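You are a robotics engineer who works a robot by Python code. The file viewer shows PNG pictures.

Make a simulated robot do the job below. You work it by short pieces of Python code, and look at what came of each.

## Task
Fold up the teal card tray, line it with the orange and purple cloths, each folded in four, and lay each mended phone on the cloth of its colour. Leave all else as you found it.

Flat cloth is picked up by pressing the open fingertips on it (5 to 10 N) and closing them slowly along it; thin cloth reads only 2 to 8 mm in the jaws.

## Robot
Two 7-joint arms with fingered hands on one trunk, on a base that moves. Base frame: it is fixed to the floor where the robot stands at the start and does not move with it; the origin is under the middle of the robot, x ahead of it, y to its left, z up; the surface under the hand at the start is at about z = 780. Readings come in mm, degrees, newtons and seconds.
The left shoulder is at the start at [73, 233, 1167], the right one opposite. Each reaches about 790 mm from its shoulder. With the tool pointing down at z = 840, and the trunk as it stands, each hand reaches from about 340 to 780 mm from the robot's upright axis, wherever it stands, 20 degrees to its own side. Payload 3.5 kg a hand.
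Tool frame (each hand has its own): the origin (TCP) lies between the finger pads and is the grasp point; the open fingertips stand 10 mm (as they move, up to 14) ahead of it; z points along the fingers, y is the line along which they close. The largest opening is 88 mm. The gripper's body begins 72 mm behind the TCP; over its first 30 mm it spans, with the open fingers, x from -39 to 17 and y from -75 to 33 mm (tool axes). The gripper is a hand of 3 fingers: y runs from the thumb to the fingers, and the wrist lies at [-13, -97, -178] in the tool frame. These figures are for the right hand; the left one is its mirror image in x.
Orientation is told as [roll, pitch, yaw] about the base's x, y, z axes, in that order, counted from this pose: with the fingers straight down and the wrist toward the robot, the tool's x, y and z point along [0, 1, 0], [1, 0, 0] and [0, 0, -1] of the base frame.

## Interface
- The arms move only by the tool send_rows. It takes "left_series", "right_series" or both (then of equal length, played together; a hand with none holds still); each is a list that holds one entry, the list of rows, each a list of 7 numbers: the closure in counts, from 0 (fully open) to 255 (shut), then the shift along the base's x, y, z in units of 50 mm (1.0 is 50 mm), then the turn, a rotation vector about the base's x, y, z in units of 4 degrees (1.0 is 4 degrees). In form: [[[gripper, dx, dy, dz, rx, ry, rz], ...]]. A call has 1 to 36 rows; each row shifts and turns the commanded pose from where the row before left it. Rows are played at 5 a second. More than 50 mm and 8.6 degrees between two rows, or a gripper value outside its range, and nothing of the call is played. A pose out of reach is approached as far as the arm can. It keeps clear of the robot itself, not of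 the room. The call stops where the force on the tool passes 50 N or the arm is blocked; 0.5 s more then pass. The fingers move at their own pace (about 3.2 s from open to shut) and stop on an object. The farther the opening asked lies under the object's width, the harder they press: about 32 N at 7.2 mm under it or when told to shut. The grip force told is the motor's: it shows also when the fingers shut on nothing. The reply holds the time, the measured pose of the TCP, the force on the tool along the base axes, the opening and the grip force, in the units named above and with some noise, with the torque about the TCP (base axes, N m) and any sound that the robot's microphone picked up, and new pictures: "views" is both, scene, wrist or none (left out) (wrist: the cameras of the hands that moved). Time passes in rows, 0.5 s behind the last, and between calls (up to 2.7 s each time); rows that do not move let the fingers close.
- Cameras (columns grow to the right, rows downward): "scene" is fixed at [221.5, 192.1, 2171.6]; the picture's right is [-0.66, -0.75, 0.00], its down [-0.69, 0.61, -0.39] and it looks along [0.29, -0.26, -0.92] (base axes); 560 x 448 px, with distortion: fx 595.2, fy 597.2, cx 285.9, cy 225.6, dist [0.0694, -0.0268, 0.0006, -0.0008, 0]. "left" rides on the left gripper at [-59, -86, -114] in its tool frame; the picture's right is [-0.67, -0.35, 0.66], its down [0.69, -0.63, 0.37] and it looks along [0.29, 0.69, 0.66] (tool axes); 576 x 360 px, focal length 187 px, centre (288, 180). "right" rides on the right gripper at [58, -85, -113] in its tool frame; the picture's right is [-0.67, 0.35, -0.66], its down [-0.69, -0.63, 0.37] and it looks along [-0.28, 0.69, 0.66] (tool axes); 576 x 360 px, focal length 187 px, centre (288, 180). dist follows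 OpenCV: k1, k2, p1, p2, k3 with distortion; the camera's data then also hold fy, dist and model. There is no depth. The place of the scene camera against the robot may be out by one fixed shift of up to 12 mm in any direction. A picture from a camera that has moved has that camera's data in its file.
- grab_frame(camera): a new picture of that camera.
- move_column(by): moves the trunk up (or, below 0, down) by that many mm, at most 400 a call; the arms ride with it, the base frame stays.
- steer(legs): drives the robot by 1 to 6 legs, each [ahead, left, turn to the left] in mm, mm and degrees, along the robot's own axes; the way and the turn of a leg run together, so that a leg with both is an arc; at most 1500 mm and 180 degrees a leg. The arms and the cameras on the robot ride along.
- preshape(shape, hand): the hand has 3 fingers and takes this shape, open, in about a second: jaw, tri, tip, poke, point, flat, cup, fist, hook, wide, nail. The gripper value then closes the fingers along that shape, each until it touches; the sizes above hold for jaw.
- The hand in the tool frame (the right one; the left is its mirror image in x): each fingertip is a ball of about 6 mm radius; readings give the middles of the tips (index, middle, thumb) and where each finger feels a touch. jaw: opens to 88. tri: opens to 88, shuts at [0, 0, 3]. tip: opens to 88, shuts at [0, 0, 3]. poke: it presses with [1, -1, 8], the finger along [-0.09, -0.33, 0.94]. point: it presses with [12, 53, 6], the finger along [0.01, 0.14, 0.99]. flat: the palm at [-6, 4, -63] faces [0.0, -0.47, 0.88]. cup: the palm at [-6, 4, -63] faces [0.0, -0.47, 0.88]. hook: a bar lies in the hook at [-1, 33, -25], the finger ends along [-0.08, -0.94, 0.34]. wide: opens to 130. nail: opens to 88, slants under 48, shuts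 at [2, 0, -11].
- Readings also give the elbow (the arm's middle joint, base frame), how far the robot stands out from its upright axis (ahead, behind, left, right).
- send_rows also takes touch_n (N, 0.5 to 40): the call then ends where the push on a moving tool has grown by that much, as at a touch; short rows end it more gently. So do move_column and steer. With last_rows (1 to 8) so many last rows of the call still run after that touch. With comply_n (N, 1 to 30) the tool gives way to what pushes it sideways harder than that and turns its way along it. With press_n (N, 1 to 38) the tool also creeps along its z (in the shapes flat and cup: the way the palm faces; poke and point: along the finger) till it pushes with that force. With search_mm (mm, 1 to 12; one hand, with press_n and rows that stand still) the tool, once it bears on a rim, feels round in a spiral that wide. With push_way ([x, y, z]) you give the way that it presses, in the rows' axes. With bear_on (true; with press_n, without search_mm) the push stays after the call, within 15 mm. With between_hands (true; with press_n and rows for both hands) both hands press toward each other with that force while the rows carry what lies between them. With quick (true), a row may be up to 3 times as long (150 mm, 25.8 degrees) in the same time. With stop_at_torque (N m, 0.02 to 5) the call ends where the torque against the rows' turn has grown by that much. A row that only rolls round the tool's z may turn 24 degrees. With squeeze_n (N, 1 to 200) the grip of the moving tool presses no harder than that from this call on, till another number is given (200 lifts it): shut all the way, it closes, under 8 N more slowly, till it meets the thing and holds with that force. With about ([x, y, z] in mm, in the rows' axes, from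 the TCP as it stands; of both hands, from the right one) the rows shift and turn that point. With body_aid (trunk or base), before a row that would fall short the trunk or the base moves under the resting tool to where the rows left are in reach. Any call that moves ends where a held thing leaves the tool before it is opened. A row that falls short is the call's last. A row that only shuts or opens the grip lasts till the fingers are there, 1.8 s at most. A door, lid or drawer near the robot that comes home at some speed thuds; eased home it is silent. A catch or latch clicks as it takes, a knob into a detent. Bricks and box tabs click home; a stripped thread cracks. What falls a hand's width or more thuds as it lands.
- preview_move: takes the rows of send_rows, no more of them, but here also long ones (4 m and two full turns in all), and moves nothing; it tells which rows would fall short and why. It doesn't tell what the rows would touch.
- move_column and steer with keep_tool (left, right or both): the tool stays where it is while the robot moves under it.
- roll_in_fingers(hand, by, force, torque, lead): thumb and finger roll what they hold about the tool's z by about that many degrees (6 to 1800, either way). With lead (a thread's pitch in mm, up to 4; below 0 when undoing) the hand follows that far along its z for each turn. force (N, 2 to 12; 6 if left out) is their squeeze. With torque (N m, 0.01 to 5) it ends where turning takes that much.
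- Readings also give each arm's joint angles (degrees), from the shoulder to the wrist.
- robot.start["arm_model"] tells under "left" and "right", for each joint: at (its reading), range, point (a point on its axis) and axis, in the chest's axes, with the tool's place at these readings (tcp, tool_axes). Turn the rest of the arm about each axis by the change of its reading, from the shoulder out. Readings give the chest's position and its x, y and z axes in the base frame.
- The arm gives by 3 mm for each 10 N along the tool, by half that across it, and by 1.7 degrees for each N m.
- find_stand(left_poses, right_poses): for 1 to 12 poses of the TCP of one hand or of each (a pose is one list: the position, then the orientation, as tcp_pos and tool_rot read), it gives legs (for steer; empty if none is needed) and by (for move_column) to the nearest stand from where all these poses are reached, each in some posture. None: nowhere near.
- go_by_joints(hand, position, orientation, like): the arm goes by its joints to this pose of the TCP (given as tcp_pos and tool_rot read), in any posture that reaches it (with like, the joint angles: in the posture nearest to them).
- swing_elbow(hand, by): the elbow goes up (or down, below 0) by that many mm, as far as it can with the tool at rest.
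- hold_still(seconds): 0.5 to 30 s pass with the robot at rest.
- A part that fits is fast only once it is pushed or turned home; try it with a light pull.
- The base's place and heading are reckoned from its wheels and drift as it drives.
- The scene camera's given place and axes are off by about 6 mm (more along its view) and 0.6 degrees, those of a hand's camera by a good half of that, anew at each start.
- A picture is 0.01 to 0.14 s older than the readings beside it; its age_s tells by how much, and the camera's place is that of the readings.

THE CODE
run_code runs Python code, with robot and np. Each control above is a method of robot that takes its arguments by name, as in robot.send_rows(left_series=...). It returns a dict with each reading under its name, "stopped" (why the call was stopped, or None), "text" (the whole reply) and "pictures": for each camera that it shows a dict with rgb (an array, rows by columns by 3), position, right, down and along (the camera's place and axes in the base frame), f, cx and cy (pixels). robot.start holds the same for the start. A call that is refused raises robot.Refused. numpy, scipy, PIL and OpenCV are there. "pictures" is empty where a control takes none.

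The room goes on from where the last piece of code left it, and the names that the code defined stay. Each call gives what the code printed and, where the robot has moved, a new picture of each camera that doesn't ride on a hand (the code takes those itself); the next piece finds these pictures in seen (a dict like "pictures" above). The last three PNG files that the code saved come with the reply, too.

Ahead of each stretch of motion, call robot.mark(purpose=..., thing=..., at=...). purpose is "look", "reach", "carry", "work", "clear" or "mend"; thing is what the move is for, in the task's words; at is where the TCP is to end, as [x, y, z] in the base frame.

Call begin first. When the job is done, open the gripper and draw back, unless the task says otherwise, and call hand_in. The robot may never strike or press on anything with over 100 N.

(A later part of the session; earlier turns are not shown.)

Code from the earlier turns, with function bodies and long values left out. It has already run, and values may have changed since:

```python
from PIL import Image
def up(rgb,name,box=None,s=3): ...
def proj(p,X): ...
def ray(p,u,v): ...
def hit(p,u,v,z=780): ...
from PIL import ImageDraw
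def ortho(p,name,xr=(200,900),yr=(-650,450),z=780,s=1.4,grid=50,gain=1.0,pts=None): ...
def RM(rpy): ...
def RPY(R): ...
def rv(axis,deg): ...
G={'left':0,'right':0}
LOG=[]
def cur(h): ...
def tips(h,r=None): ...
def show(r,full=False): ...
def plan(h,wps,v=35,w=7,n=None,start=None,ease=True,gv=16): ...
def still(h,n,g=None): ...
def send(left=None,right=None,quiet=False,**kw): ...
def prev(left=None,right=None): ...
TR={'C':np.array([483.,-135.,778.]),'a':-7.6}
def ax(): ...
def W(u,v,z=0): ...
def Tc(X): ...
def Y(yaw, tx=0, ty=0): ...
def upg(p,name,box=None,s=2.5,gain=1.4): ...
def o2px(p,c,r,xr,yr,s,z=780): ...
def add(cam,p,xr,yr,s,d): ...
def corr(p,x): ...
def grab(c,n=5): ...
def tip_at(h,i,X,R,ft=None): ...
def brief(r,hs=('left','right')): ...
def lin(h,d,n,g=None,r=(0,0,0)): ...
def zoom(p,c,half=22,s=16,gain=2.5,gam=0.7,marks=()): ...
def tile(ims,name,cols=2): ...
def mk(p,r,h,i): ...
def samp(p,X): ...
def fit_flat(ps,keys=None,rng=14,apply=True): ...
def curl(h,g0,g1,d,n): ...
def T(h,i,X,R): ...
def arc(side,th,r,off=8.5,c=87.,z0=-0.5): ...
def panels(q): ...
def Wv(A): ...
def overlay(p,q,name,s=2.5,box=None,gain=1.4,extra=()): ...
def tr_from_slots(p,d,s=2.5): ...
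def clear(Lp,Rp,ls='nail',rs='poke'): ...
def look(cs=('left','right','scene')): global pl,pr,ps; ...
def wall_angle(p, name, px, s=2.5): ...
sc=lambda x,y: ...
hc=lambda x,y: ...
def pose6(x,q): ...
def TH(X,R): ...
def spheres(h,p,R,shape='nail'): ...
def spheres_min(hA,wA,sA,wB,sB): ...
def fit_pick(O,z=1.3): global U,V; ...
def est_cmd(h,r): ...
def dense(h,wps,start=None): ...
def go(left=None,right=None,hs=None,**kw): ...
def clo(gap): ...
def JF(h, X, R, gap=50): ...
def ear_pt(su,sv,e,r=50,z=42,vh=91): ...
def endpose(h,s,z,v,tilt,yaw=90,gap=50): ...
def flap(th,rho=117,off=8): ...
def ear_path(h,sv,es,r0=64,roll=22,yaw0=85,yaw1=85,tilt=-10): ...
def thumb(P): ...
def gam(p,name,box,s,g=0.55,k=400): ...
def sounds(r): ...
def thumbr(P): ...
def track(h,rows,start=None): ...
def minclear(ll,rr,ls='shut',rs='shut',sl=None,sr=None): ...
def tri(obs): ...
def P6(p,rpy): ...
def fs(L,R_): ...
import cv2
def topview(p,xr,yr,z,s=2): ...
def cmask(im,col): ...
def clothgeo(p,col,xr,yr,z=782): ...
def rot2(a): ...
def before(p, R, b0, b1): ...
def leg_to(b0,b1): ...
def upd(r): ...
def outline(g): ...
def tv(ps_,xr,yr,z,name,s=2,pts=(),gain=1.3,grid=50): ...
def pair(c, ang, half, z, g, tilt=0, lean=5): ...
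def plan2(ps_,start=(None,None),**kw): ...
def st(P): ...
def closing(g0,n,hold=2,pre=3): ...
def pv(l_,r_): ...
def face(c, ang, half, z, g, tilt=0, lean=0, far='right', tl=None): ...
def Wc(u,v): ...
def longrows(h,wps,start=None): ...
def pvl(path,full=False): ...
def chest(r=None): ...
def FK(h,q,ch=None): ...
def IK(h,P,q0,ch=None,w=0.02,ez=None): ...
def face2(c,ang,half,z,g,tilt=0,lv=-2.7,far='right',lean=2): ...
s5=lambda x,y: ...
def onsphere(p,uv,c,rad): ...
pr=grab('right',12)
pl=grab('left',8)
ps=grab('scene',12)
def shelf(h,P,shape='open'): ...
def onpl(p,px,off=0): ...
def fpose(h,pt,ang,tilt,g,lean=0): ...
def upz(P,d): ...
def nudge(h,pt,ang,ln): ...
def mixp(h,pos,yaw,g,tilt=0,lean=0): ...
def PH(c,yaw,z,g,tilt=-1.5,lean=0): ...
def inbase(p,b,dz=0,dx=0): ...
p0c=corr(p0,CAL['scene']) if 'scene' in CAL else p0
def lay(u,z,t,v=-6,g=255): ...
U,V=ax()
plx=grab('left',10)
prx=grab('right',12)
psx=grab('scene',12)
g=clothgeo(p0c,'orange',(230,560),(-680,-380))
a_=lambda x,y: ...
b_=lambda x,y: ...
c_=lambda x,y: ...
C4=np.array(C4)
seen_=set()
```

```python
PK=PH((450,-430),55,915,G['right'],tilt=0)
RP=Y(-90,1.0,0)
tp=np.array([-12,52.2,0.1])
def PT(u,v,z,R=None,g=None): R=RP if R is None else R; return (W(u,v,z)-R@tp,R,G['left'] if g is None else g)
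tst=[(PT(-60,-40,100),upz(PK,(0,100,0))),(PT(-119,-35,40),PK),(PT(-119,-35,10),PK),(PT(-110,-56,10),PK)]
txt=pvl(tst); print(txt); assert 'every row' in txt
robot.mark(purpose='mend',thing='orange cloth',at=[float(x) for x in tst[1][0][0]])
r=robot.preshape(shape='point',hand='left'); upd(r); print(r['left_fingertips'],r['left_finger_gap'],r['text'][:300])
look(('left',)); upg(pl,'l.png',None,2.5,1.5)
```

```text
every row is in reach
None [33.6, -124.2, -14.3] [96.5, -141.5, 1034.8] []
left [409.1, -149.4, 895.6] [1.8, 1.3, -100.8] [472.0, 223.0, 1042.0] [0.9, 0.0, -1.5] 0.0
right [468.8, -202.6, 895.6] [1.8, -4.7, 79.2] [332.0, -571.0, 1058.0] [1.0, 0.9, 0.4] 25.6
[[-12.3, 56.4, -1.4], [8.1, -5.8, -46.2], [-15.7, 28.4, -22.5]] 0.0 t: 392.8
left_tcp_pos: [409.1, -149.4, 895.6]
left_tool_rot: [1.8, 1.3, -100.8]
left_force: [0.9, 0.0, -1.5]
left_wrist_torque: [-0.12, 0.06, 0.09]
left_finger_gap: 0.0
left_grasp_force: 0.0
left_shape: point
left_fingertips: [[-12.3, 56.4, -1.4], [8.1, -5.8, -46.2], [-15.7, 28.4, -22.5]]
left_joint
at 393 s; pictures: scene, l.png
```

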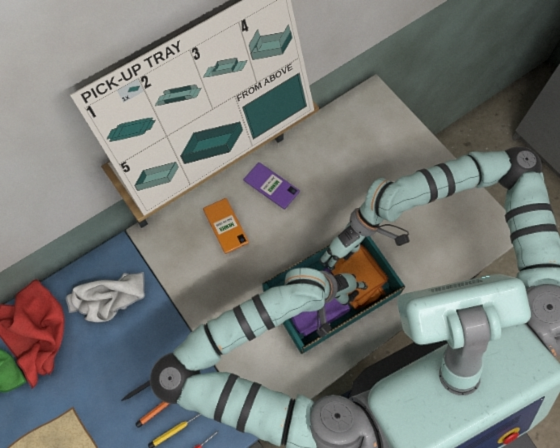

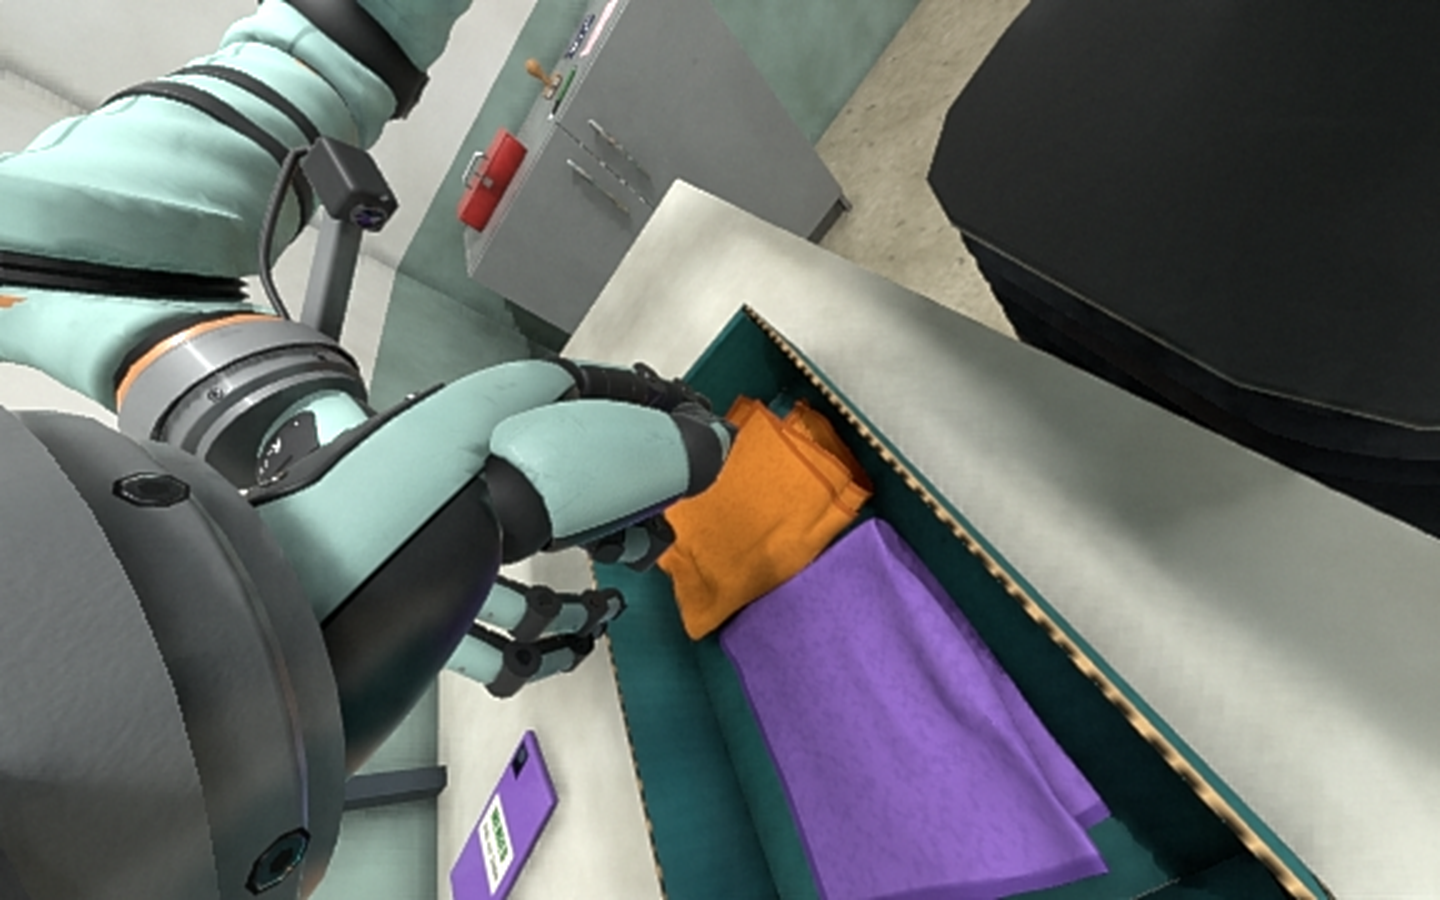

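```python
G['left']=0.; tp=np.array([-12.3,56.0,-1.2]); RP=Y(-90,3.0,0)
ll=plan('left',[PT(-75,-47,108),PT(-112,-39,80),PT(-118,-36,40)],v=16,w=4)
rr=plan('right',[(W(-100,45,128),Y(88,-2),G['right']),PK],v=30,w=6)
n=max(len(ll),len(rr)); ll=plan('left',[PT(-75,-47,108),PT(-112,-39,80),PT(-118,-36,40)],n=n); rr=plan('right',[(W(-100,45,128),Y(88,-2),G['right']),PK],n=n)
assert 'every row' in pv(ll,rr); print(n,minclear(ll,rr,'open','open'))
robot.mark(purpose='mend',thing='orange cloth',at=[float(x) for x in PT(-118,-36,40)[0]])
r=go(ll,rr); print(r['left_fingertips'])
look(); upg(pl,'l.png',None,2.5,1.5); upg(pr,'r.png',None,2.5,1.6); upg(ps,'s.png',(240,200,420,370),6,1.3)
```

```text
10 [19, 22, 28, 35, 45, 55, 72, 94, 111, 120]
left t 395.9 tcp [-63.7 -24.1  41.5] rot [0.0, 3.0, -100.6] F [1.9, 2.0, 1.0]  gap 80.5 gf 0.0 touch None tips [[-115.4, -35.9, 38.2], [-60.9, -16.0, 89.5], [-91.0, -38.7, 62.1]] 
right t 395.9 tcp [-256.7   51.   134.8] rot [0.2, 0.3, 55.1] F [0.7, 0.1, -0.4]  gap 25.6 gf 0.0 touch None tips [[-236.3, 54.9, 132.0], [-241.8, 67.9, 132.4], [-275.4, 43.4, 131.8]] 
[[-11.9, 51.8, 0.6], [8.1, -5.3, -47.8], [-14.6, 26.1, -22.0]]
at 396 s; pictures: scene, l.png, r.png, s.png
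```

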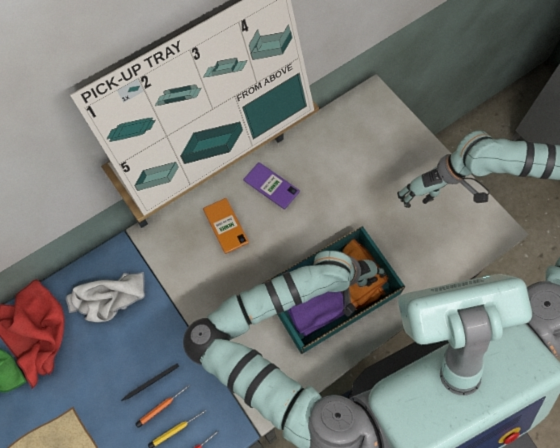

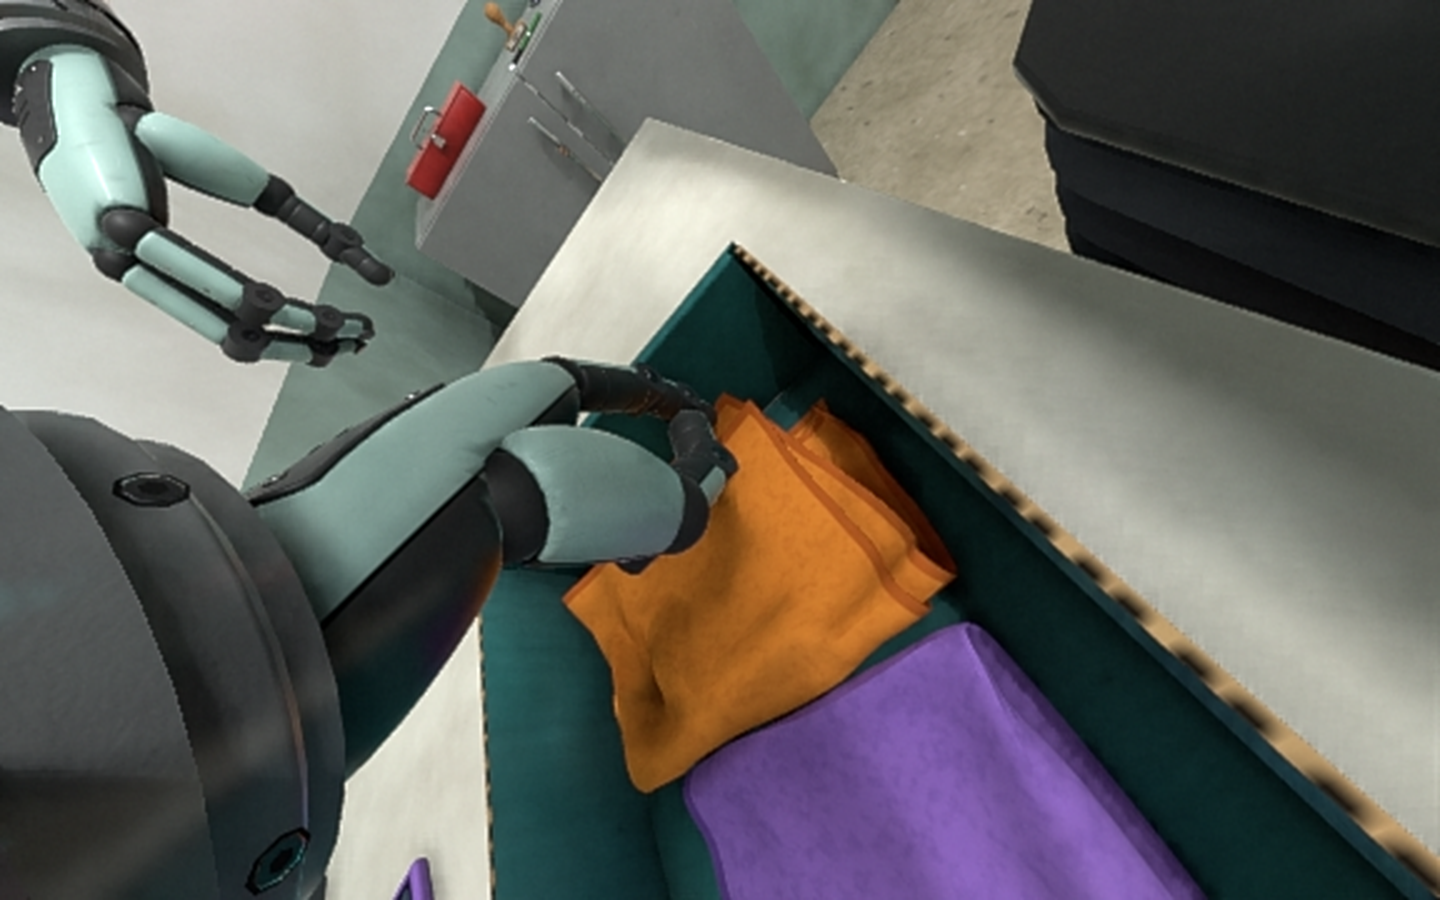

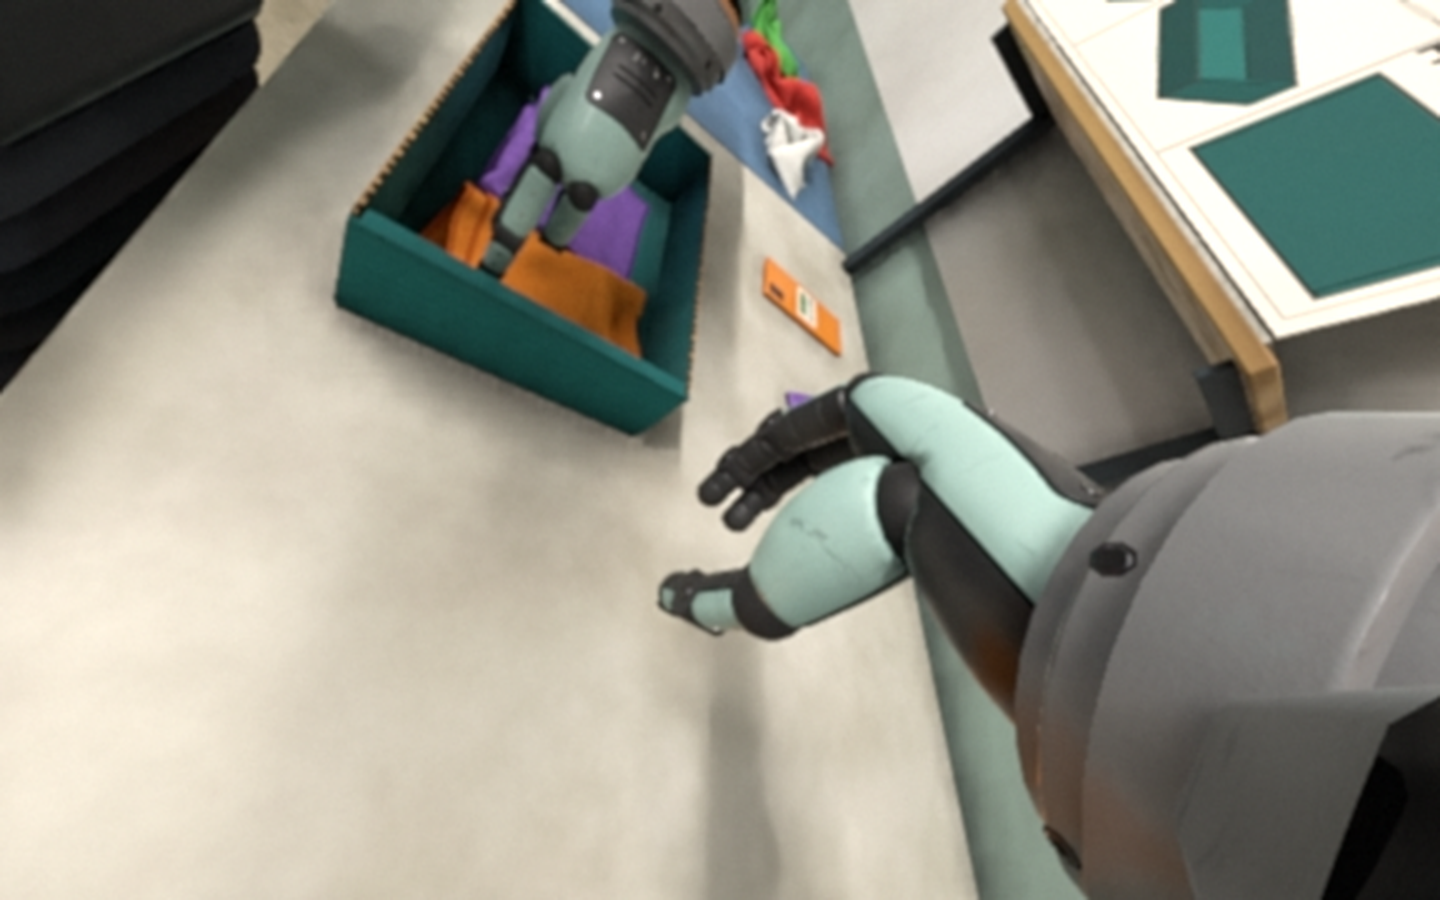

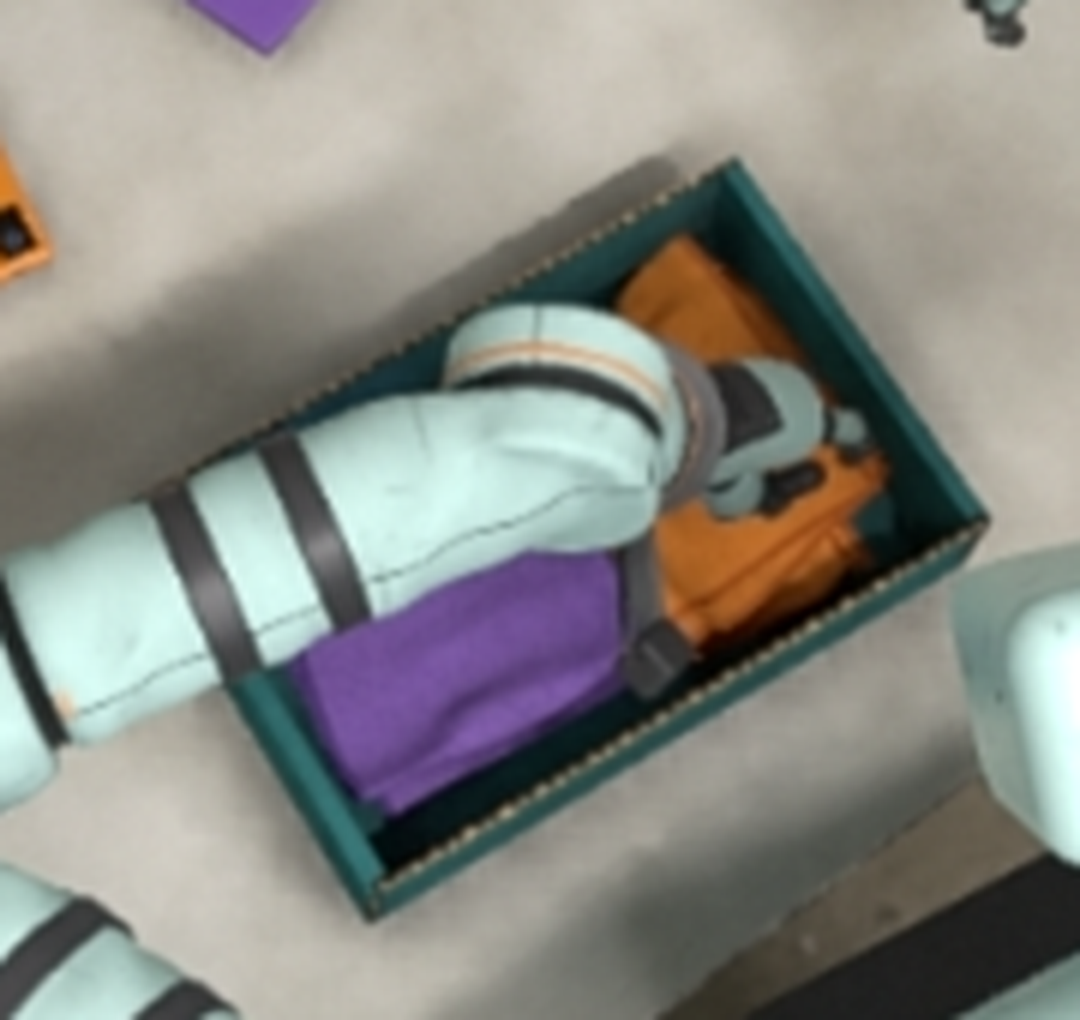

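```python
tp=np.array([-11.9,51.8,0.6])
robot.mark(purpose='mend',thing='orange cloth',at=[float(x) for x in PT(-110,-57,11)[0]])
ll=plan('left',[PT(-119,-37,24),PT(-119.5,-37,11.5)],v=9,w=4)
r=go(ll)
ll=still('left',2)+lin('left',U*3-V*12,4)+lin('left',U*7-V*9,4)
r=go(ll,press_n=3.5); print(r['stopped'],r['left_fingertips'])
look(); upg(pl,'l.png',(200,110,440,330),5,1.6); upg(ps,'s.png',(240,200,420,370),6,1.3)
```

```text
left t 397.4 tcp [-69.7 -24.8  14.9] rot [0.0, 3.0, -100.6] F [1.3, 1.4, 2.1]  gap 80.5 gf 0.0 touch None tips [[-121.4, -36.6, 11.6], [-66.9, -16.7, 62.9], [-96.9, -39.4, 35.5]] 
left t 399.9 tcp [-59.9 -46.1  11.4] rot [0.1, 2.9, -100.5] F [3.0, -0.1, 2.7]  gap 0.0 gf 0.1 touch None tips [[-113.6, -58.1, 8.4], [-57.0, -38.1, 59.4], [-87.2, -60.6, 32.0]] 
None [[-12.2, 53.7, 0.3], [8.1, -5.3, -47.8], [-14.6, 26.1, -22.0]]
at 400 s; pictures: scene, l.png, s.png
```

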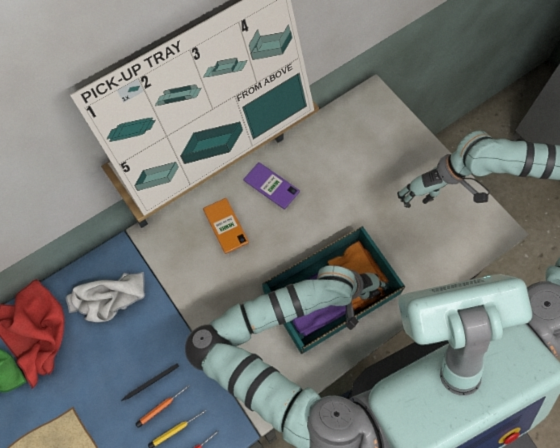

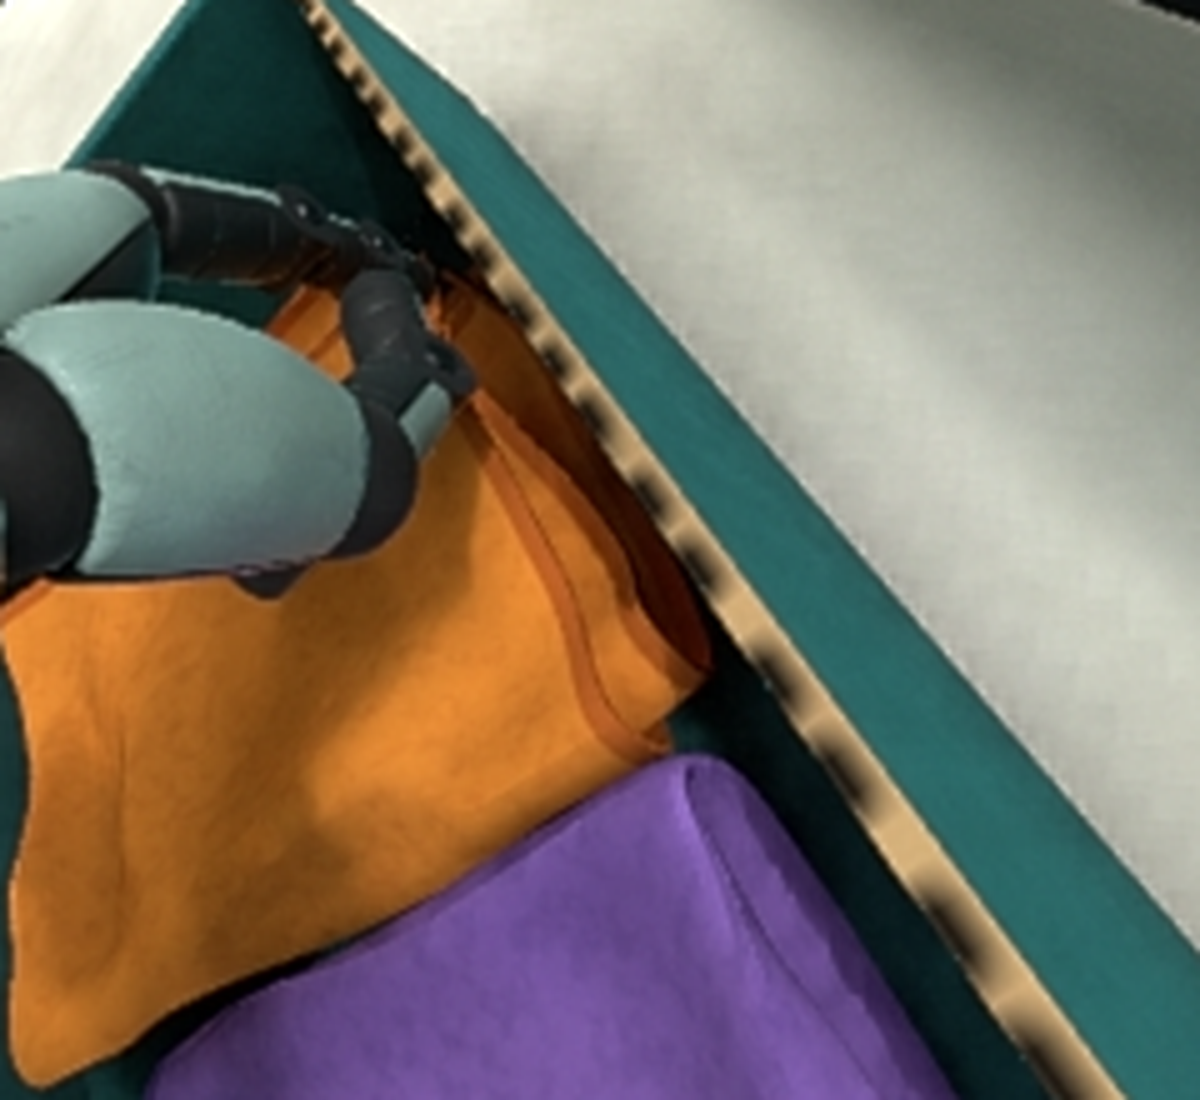

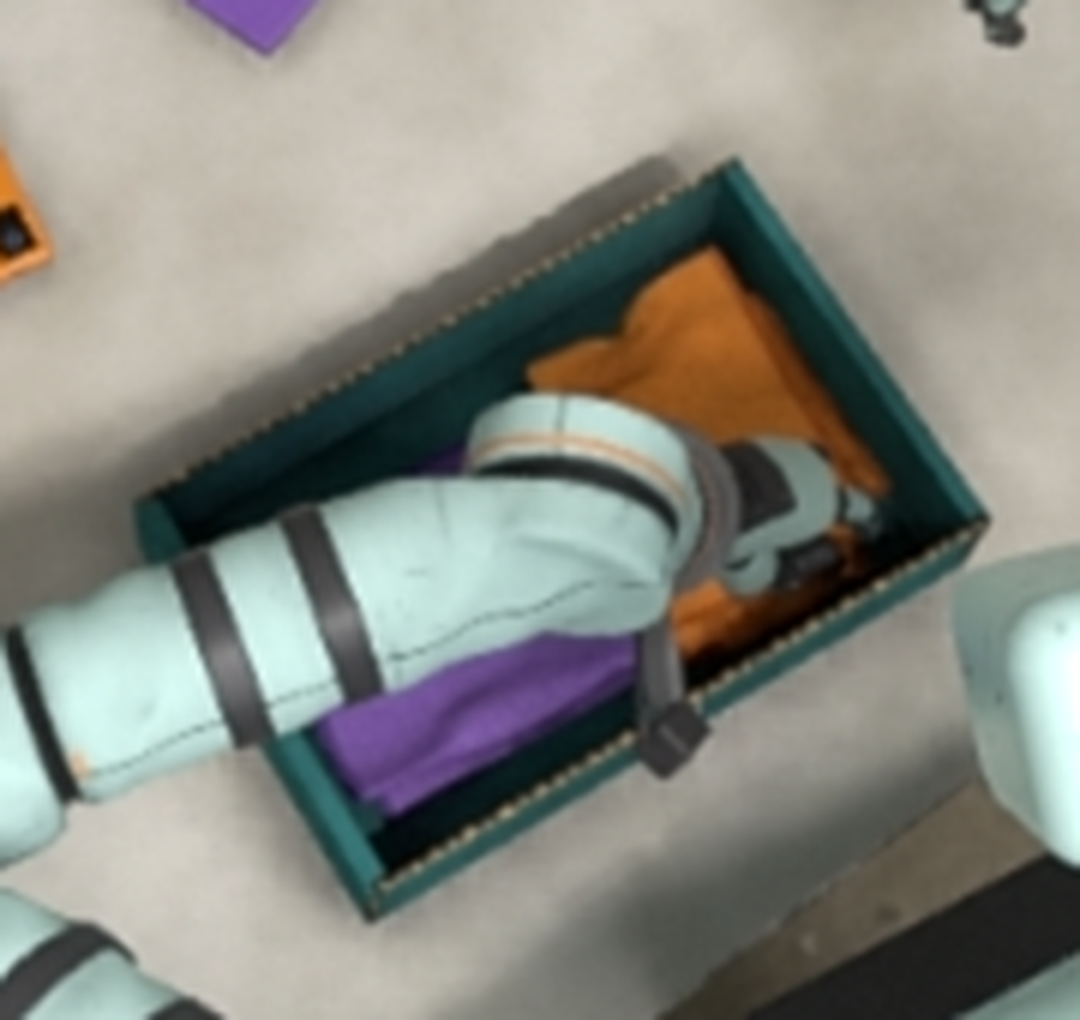

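```python
robot.mark(purpose='clear',thing='orange cloth',at=[float(x) for x in PT(-60,10,105)[0]])
ll=plan('left',[PT(-111,-57,35),PT(-100,-42,80),PT(-60,10,108,Y(-91,1,3))],v=25,w=4)
r=go(ll)
r=robot.preshape(shape='jaw',hand='left'); upd(r); G['left']=0.
plx=grab('left',10); psx=grab('scene',10); prx=grab('right',8)
upg(plx,'l.png',(220,90,460,320),5,1.6); upg(psx,'s.png',(240,200,420,370),6,1.3); upg(prx,'r.png',(100,0,360,200),4.5,1.6)
```

```text
left t 401.9 tcp [ -8.5  23.  109.9] rot [2.9, 1.0, -102.0] F [-0.7, 1.8, -0.7]  gap 80.5 gf 0.0 touch None tips [[-60.0, 10.0, 108.4], [-4.1, 28.8, 158.1], [-34.6, 6.7, 130.7]] 
None [33.6, -124.2, -14.3] [95.8, -142.3, 1035.4] []
left [468.4, -180.6, 890.6] [2.9, 1.1, -102.0] [486.0, 196.0, 1031.0] [0.6, 1.3, -0.1] 80.2
right [449.9, -429.6, 915.3] [0.2, 0.3, 55.1] [161.0, -672.0, 1098.0] [0.6, 0.2, -0.3] 25.6
at 405 s; pictures: scene, l.png, s.png, r.png
```

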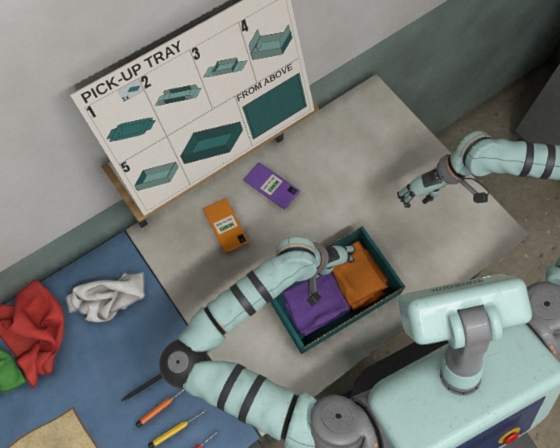

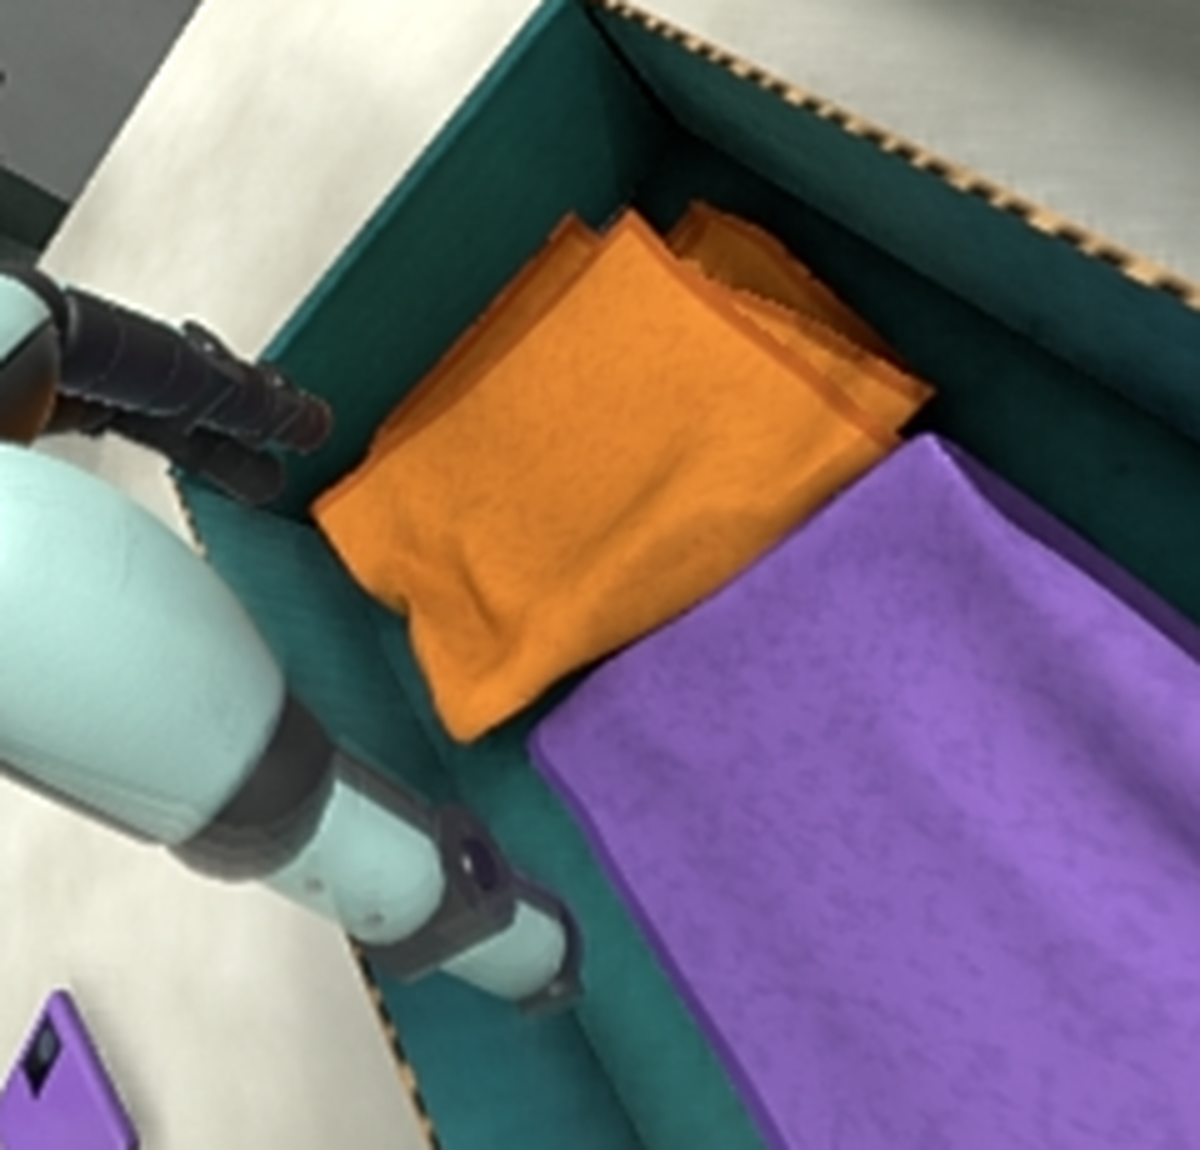

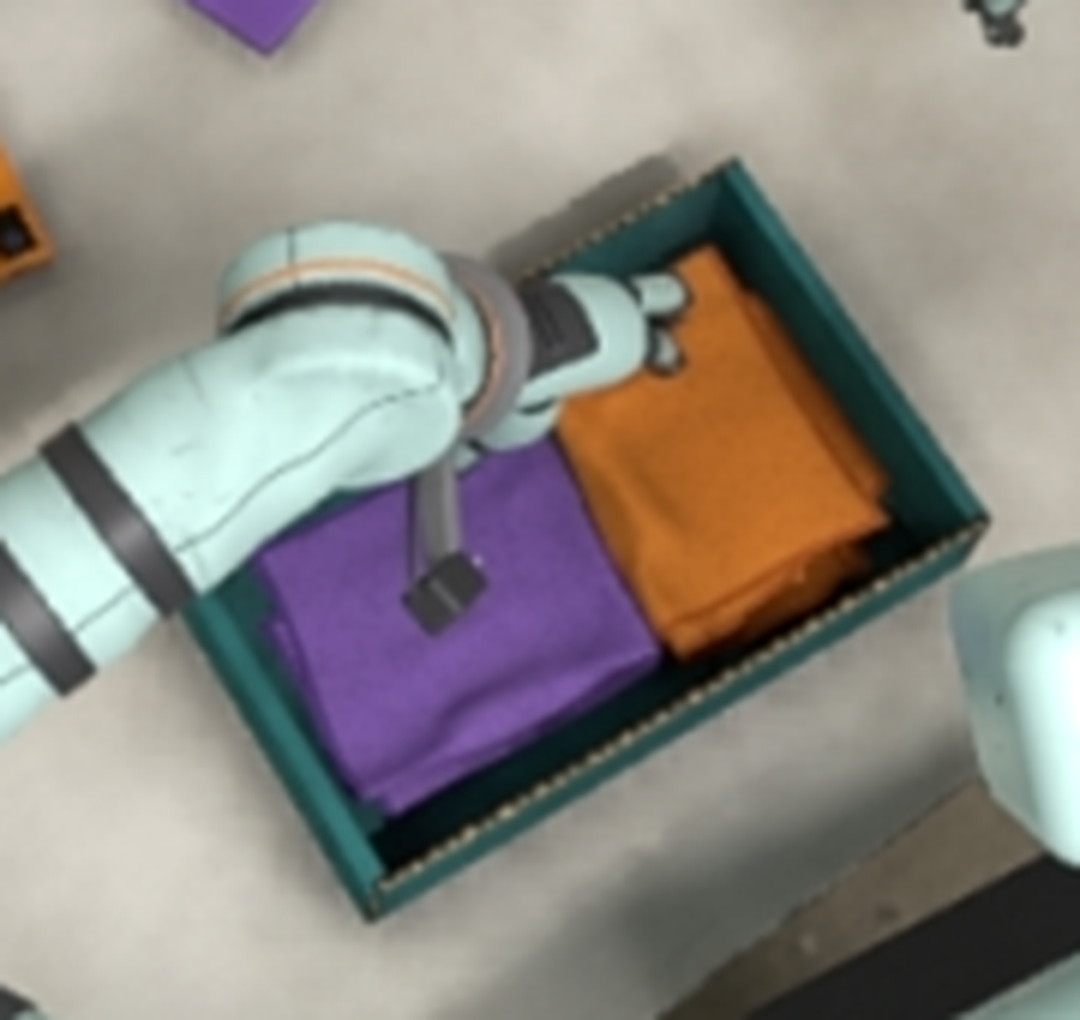

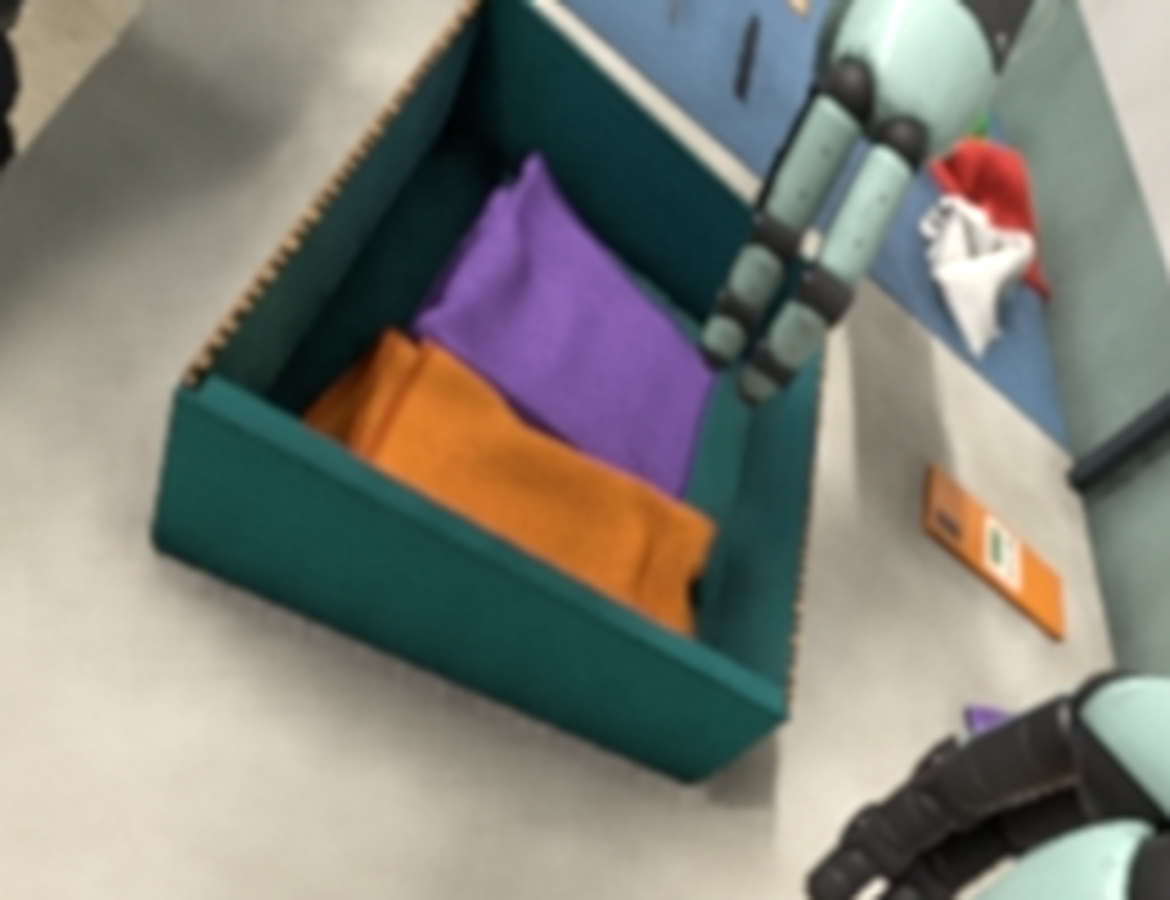

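```python
def tvt(p,z,name,s=3.4,gain=1.5,ur=(-150,150),vr=(-100,100)):
    uu,vv=np.meshgrid(np.arange(ur[1],ur[0],-1/s),np.arange(vr[1],vr[0],-1/s))
    X=TR['C']+uu[...,None]*U+vv[...,None]*V+np.array([0,0,z]); q=proj(p,X).astype(np.float32)
    im=cv2.remap(np.clip(p['rgb']*gain,0,255).astype(np.uint8),q[...,0],q[...,1],cv2.INTER_CUBIC); im=Image.fromarray(im); d=ImageDraw.Draw(im,'RGBA')
    for u in range(-140,150,20):
        if ur[0]<u<ur[1]: d.line([((ur[1]-u)*s,0),((ur[1]-u)*s,im.height)],fill=(255,255,255,35)); d.text(((ur[1]-u)*s,2),str(u),fill=(255,255,0,255))
    for v in range(-80,100,20):
        if vr[0]<v<vr[1]: d.line([(0,(vr[1]-v)*s),(im.width,(vr[1]-v)*s)],fill=(255,255,255,35)); d.text((2,(vr[1]-v)*s),str(v),fill=(255,255,0,255))
    im.save(name)
psx=grab('scene',20)
tvt(psx,12,'a.png',s=4.4,gain=1.7)
tv([psx,plx],(650,870),(-320,-10),788,'b.png',s=2.3,gain=1.3)
upg(plx,'l.png',None,2.5,1.4)
```

```text
at 408 s; pictures: a.png, b.png, l.png
```

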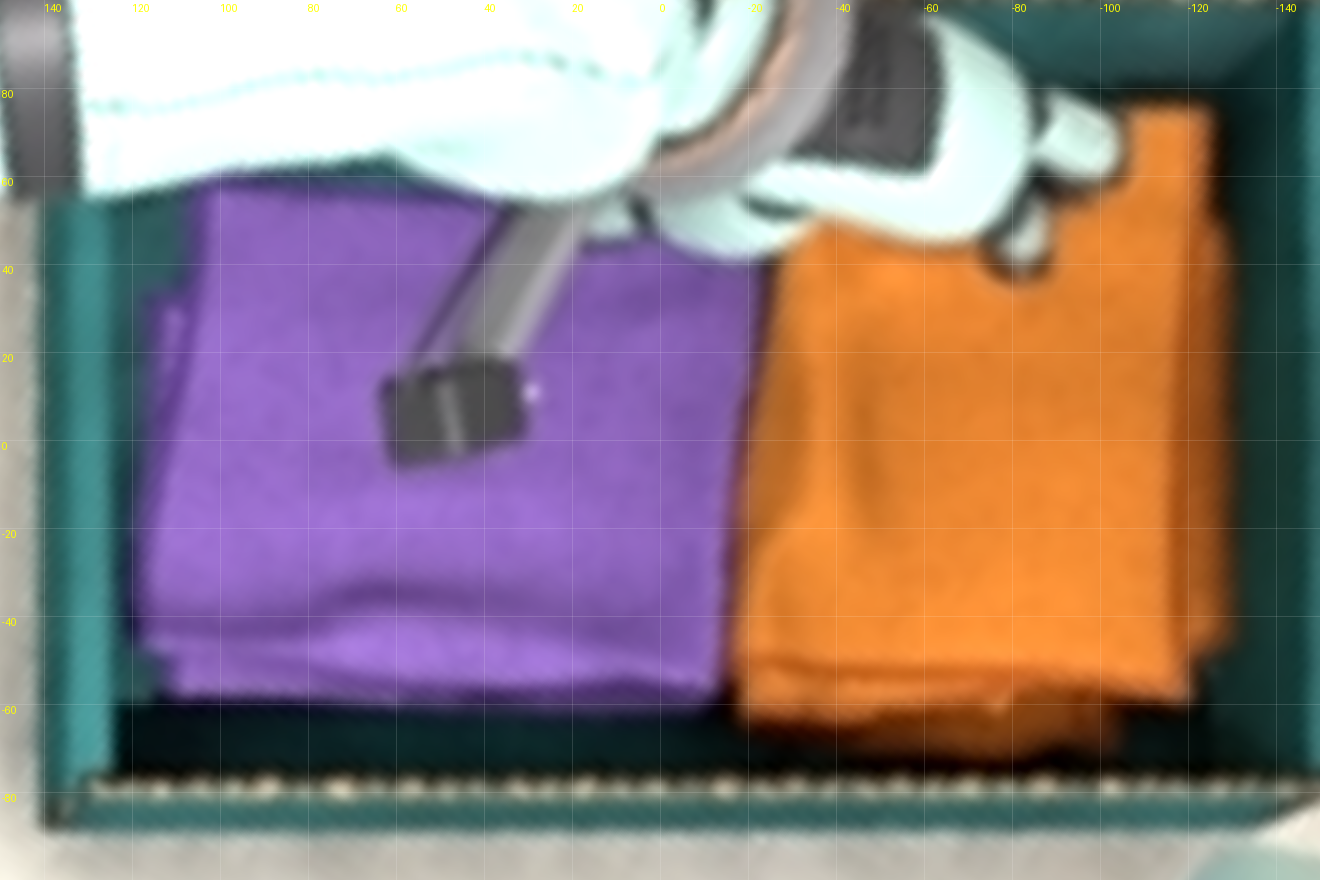

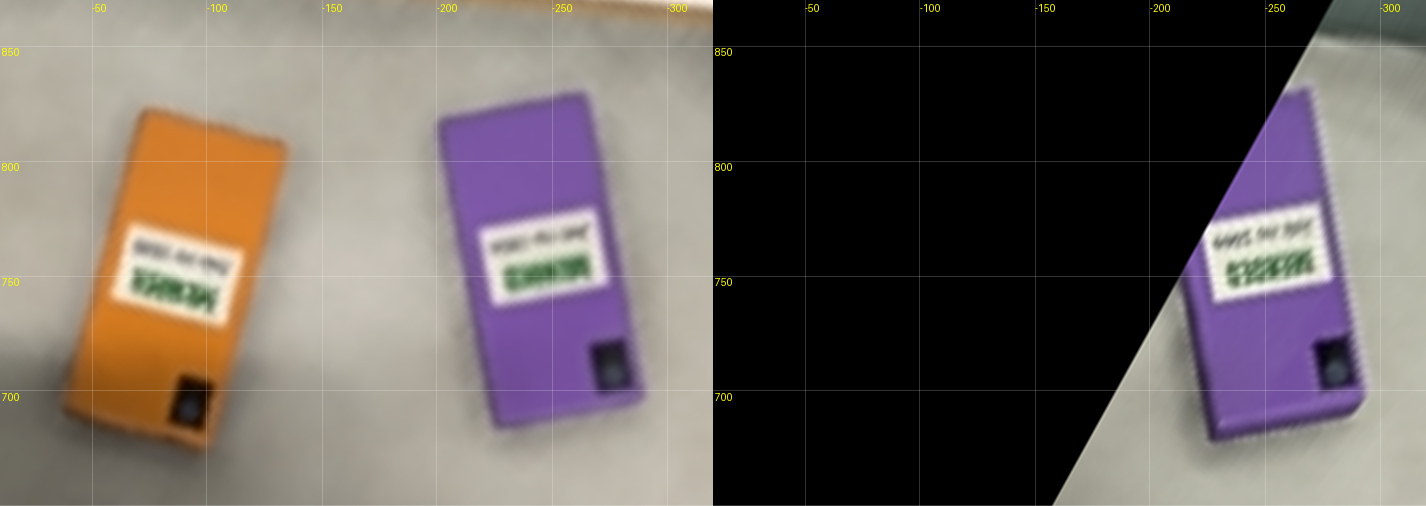

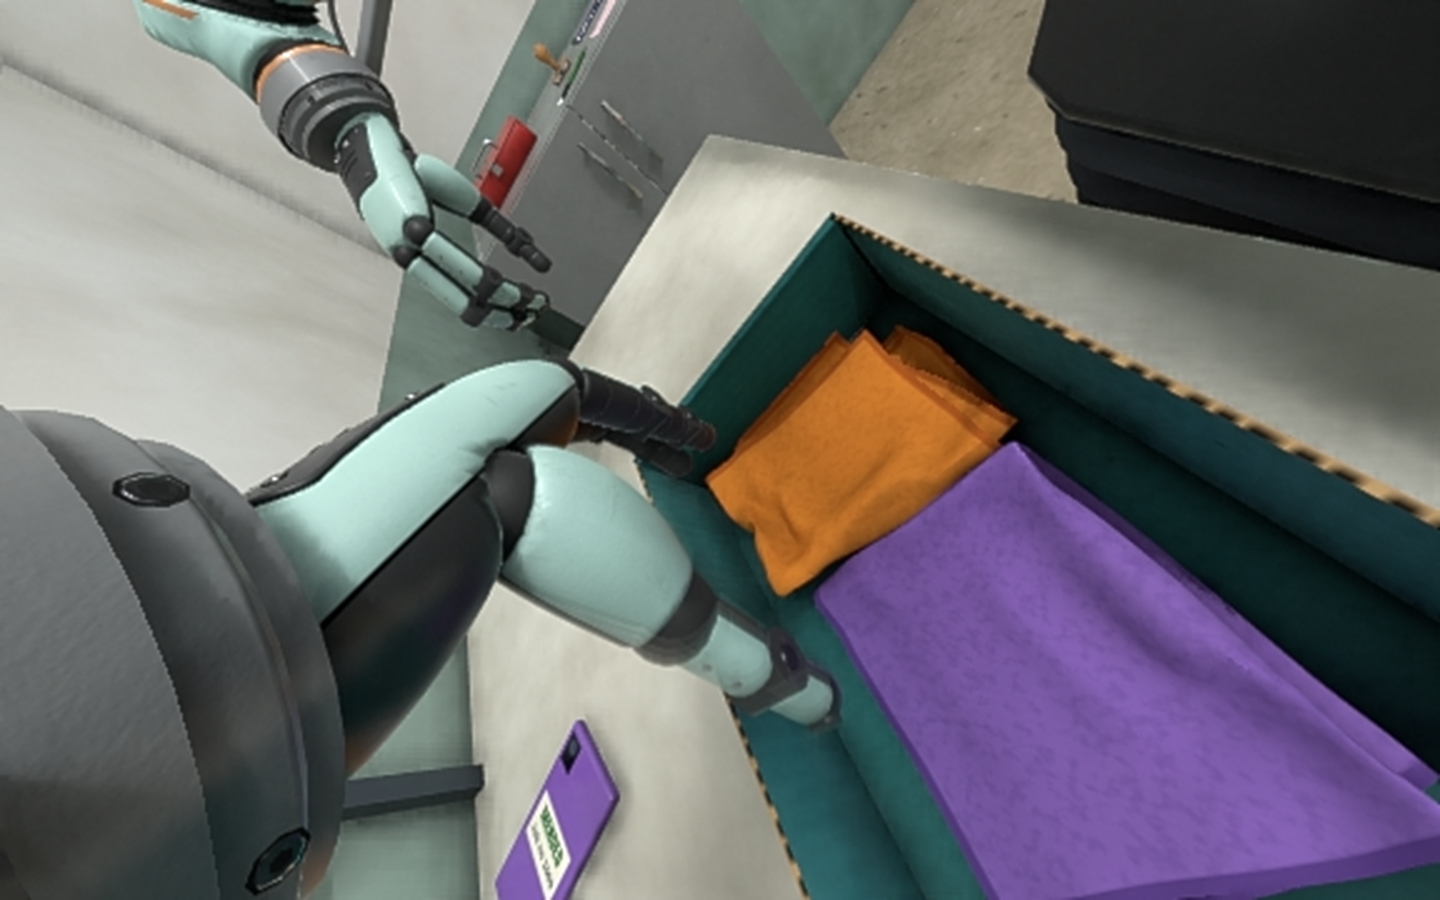

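```python
cO=np.array([749,-86.5]); aO=-14.3; eO=np.array([np.cos(np.radians(aO)),np.sin(np.radians(aO))])
cP=np.array([757,-245.5]); aP=11.; eP=np.array([np.cos(np.radians(aP)),np.sin(np.radians(aP))])
def pv1(h,wps):
    t=robot.preview_move(**{h+'_series':[longrows(h,wps)]})['text']; return '\n'.join(l[:260] for l in t.split('\n') if 'fingertips' not in l)
for ln in(3,5,7,9):
    wo=[PH(cO-eO*150,aO-90,862,0,-1,ln),PH(cO-eO*50,aO-90,808,0,-1,ln),PH(cO,aO-90,789,0,-1,ln),PH(cO,aO-90,800,0,-1,ln)]
    wp=[PH(cP-eP*150,aP-90,862,0,-1,ln),PH(cP-eP*50,aP-90,808,0,-1,ln),PH(cP,aP-90,789,0,-1,ln),PH(cP,aP-90,800,0,-1,ln)]
    print(ln,pv1('left',wo),[shelf('left',w) for w in wo],'|',pv1('left',wp),[shelf('left',w) for w in wp])
```

```text
3 every row is in reach [50, 4, 20, 9] | every row is in reach [66, 12, 20, 9]
5 every row is in reach [56, 6, 20, 9] | every row is in reach [72, 15, 20, 9]
7 every row is in reach [62, 9, 20, 9] | every row is in reach [78, 18, 20, 9]
9 every row is in reach [68, 12, 20, 9] | every row is in reach [84, 22, 21, 10]
at 410 s; pictures: scene
```

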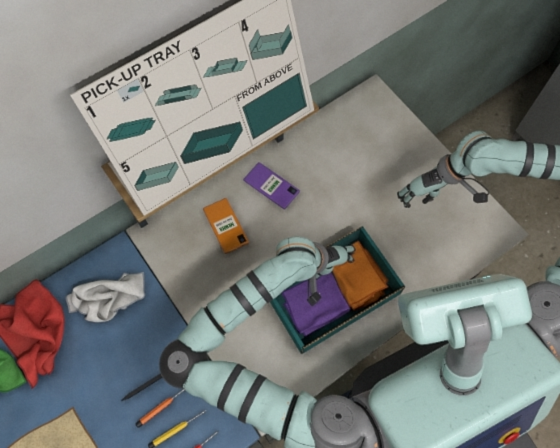

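```python
LN=4
wo=[PH((575,-112),-103,872,0,0,LN+2),PH((648,-70),aO-90,828,0,-1,LN+2),PH(cO-eO*52,aO-90,804,0,-1,LN)]
ll=plan('left',wo,v=30,w=5)
print(len(ll),[shelf('left',x) for x in track('left',ll)]); assert 'every row' in robot.preview_move(left_series=[ll])['text']
robot.mark(purpose='reach',thing='orange phone',at=[749,-86.5,789])
r=go(ll); print(r['left_fingertips'])
plx=grab('left',6); prx=grab('right',6)
upg(plx,'l.png',None,2.5,1.4); upg(prx,'r.png',(200,0,480,220),4,1.5); tv([plx],(650,870),(-200,0),790,'b.png',s=4,gain=1.4,grid=20)
```

```text
12 [168, 153, 133, 113, 94, 74, 56, 41, 28, 15, 10, 9]
left t 415.4 tcp [140.1 230.3  22.9] rot [4.0, -1.0, -104.3] F [0.2, 1.5, 0.4]  gap 81.0 gf 0.1 touch None tips [[91.9, 221.1, 21.5], [89.4, 236.9, 20.9], [189.9, 233.3, 20.7]] 
[[-6.2, 48.6, 1.8], [9.6, 50.1, 3.6], [-0.2, -49.9, 1.3]]
at 416 s; pictures: scene, l.png, r.png, b.png
```

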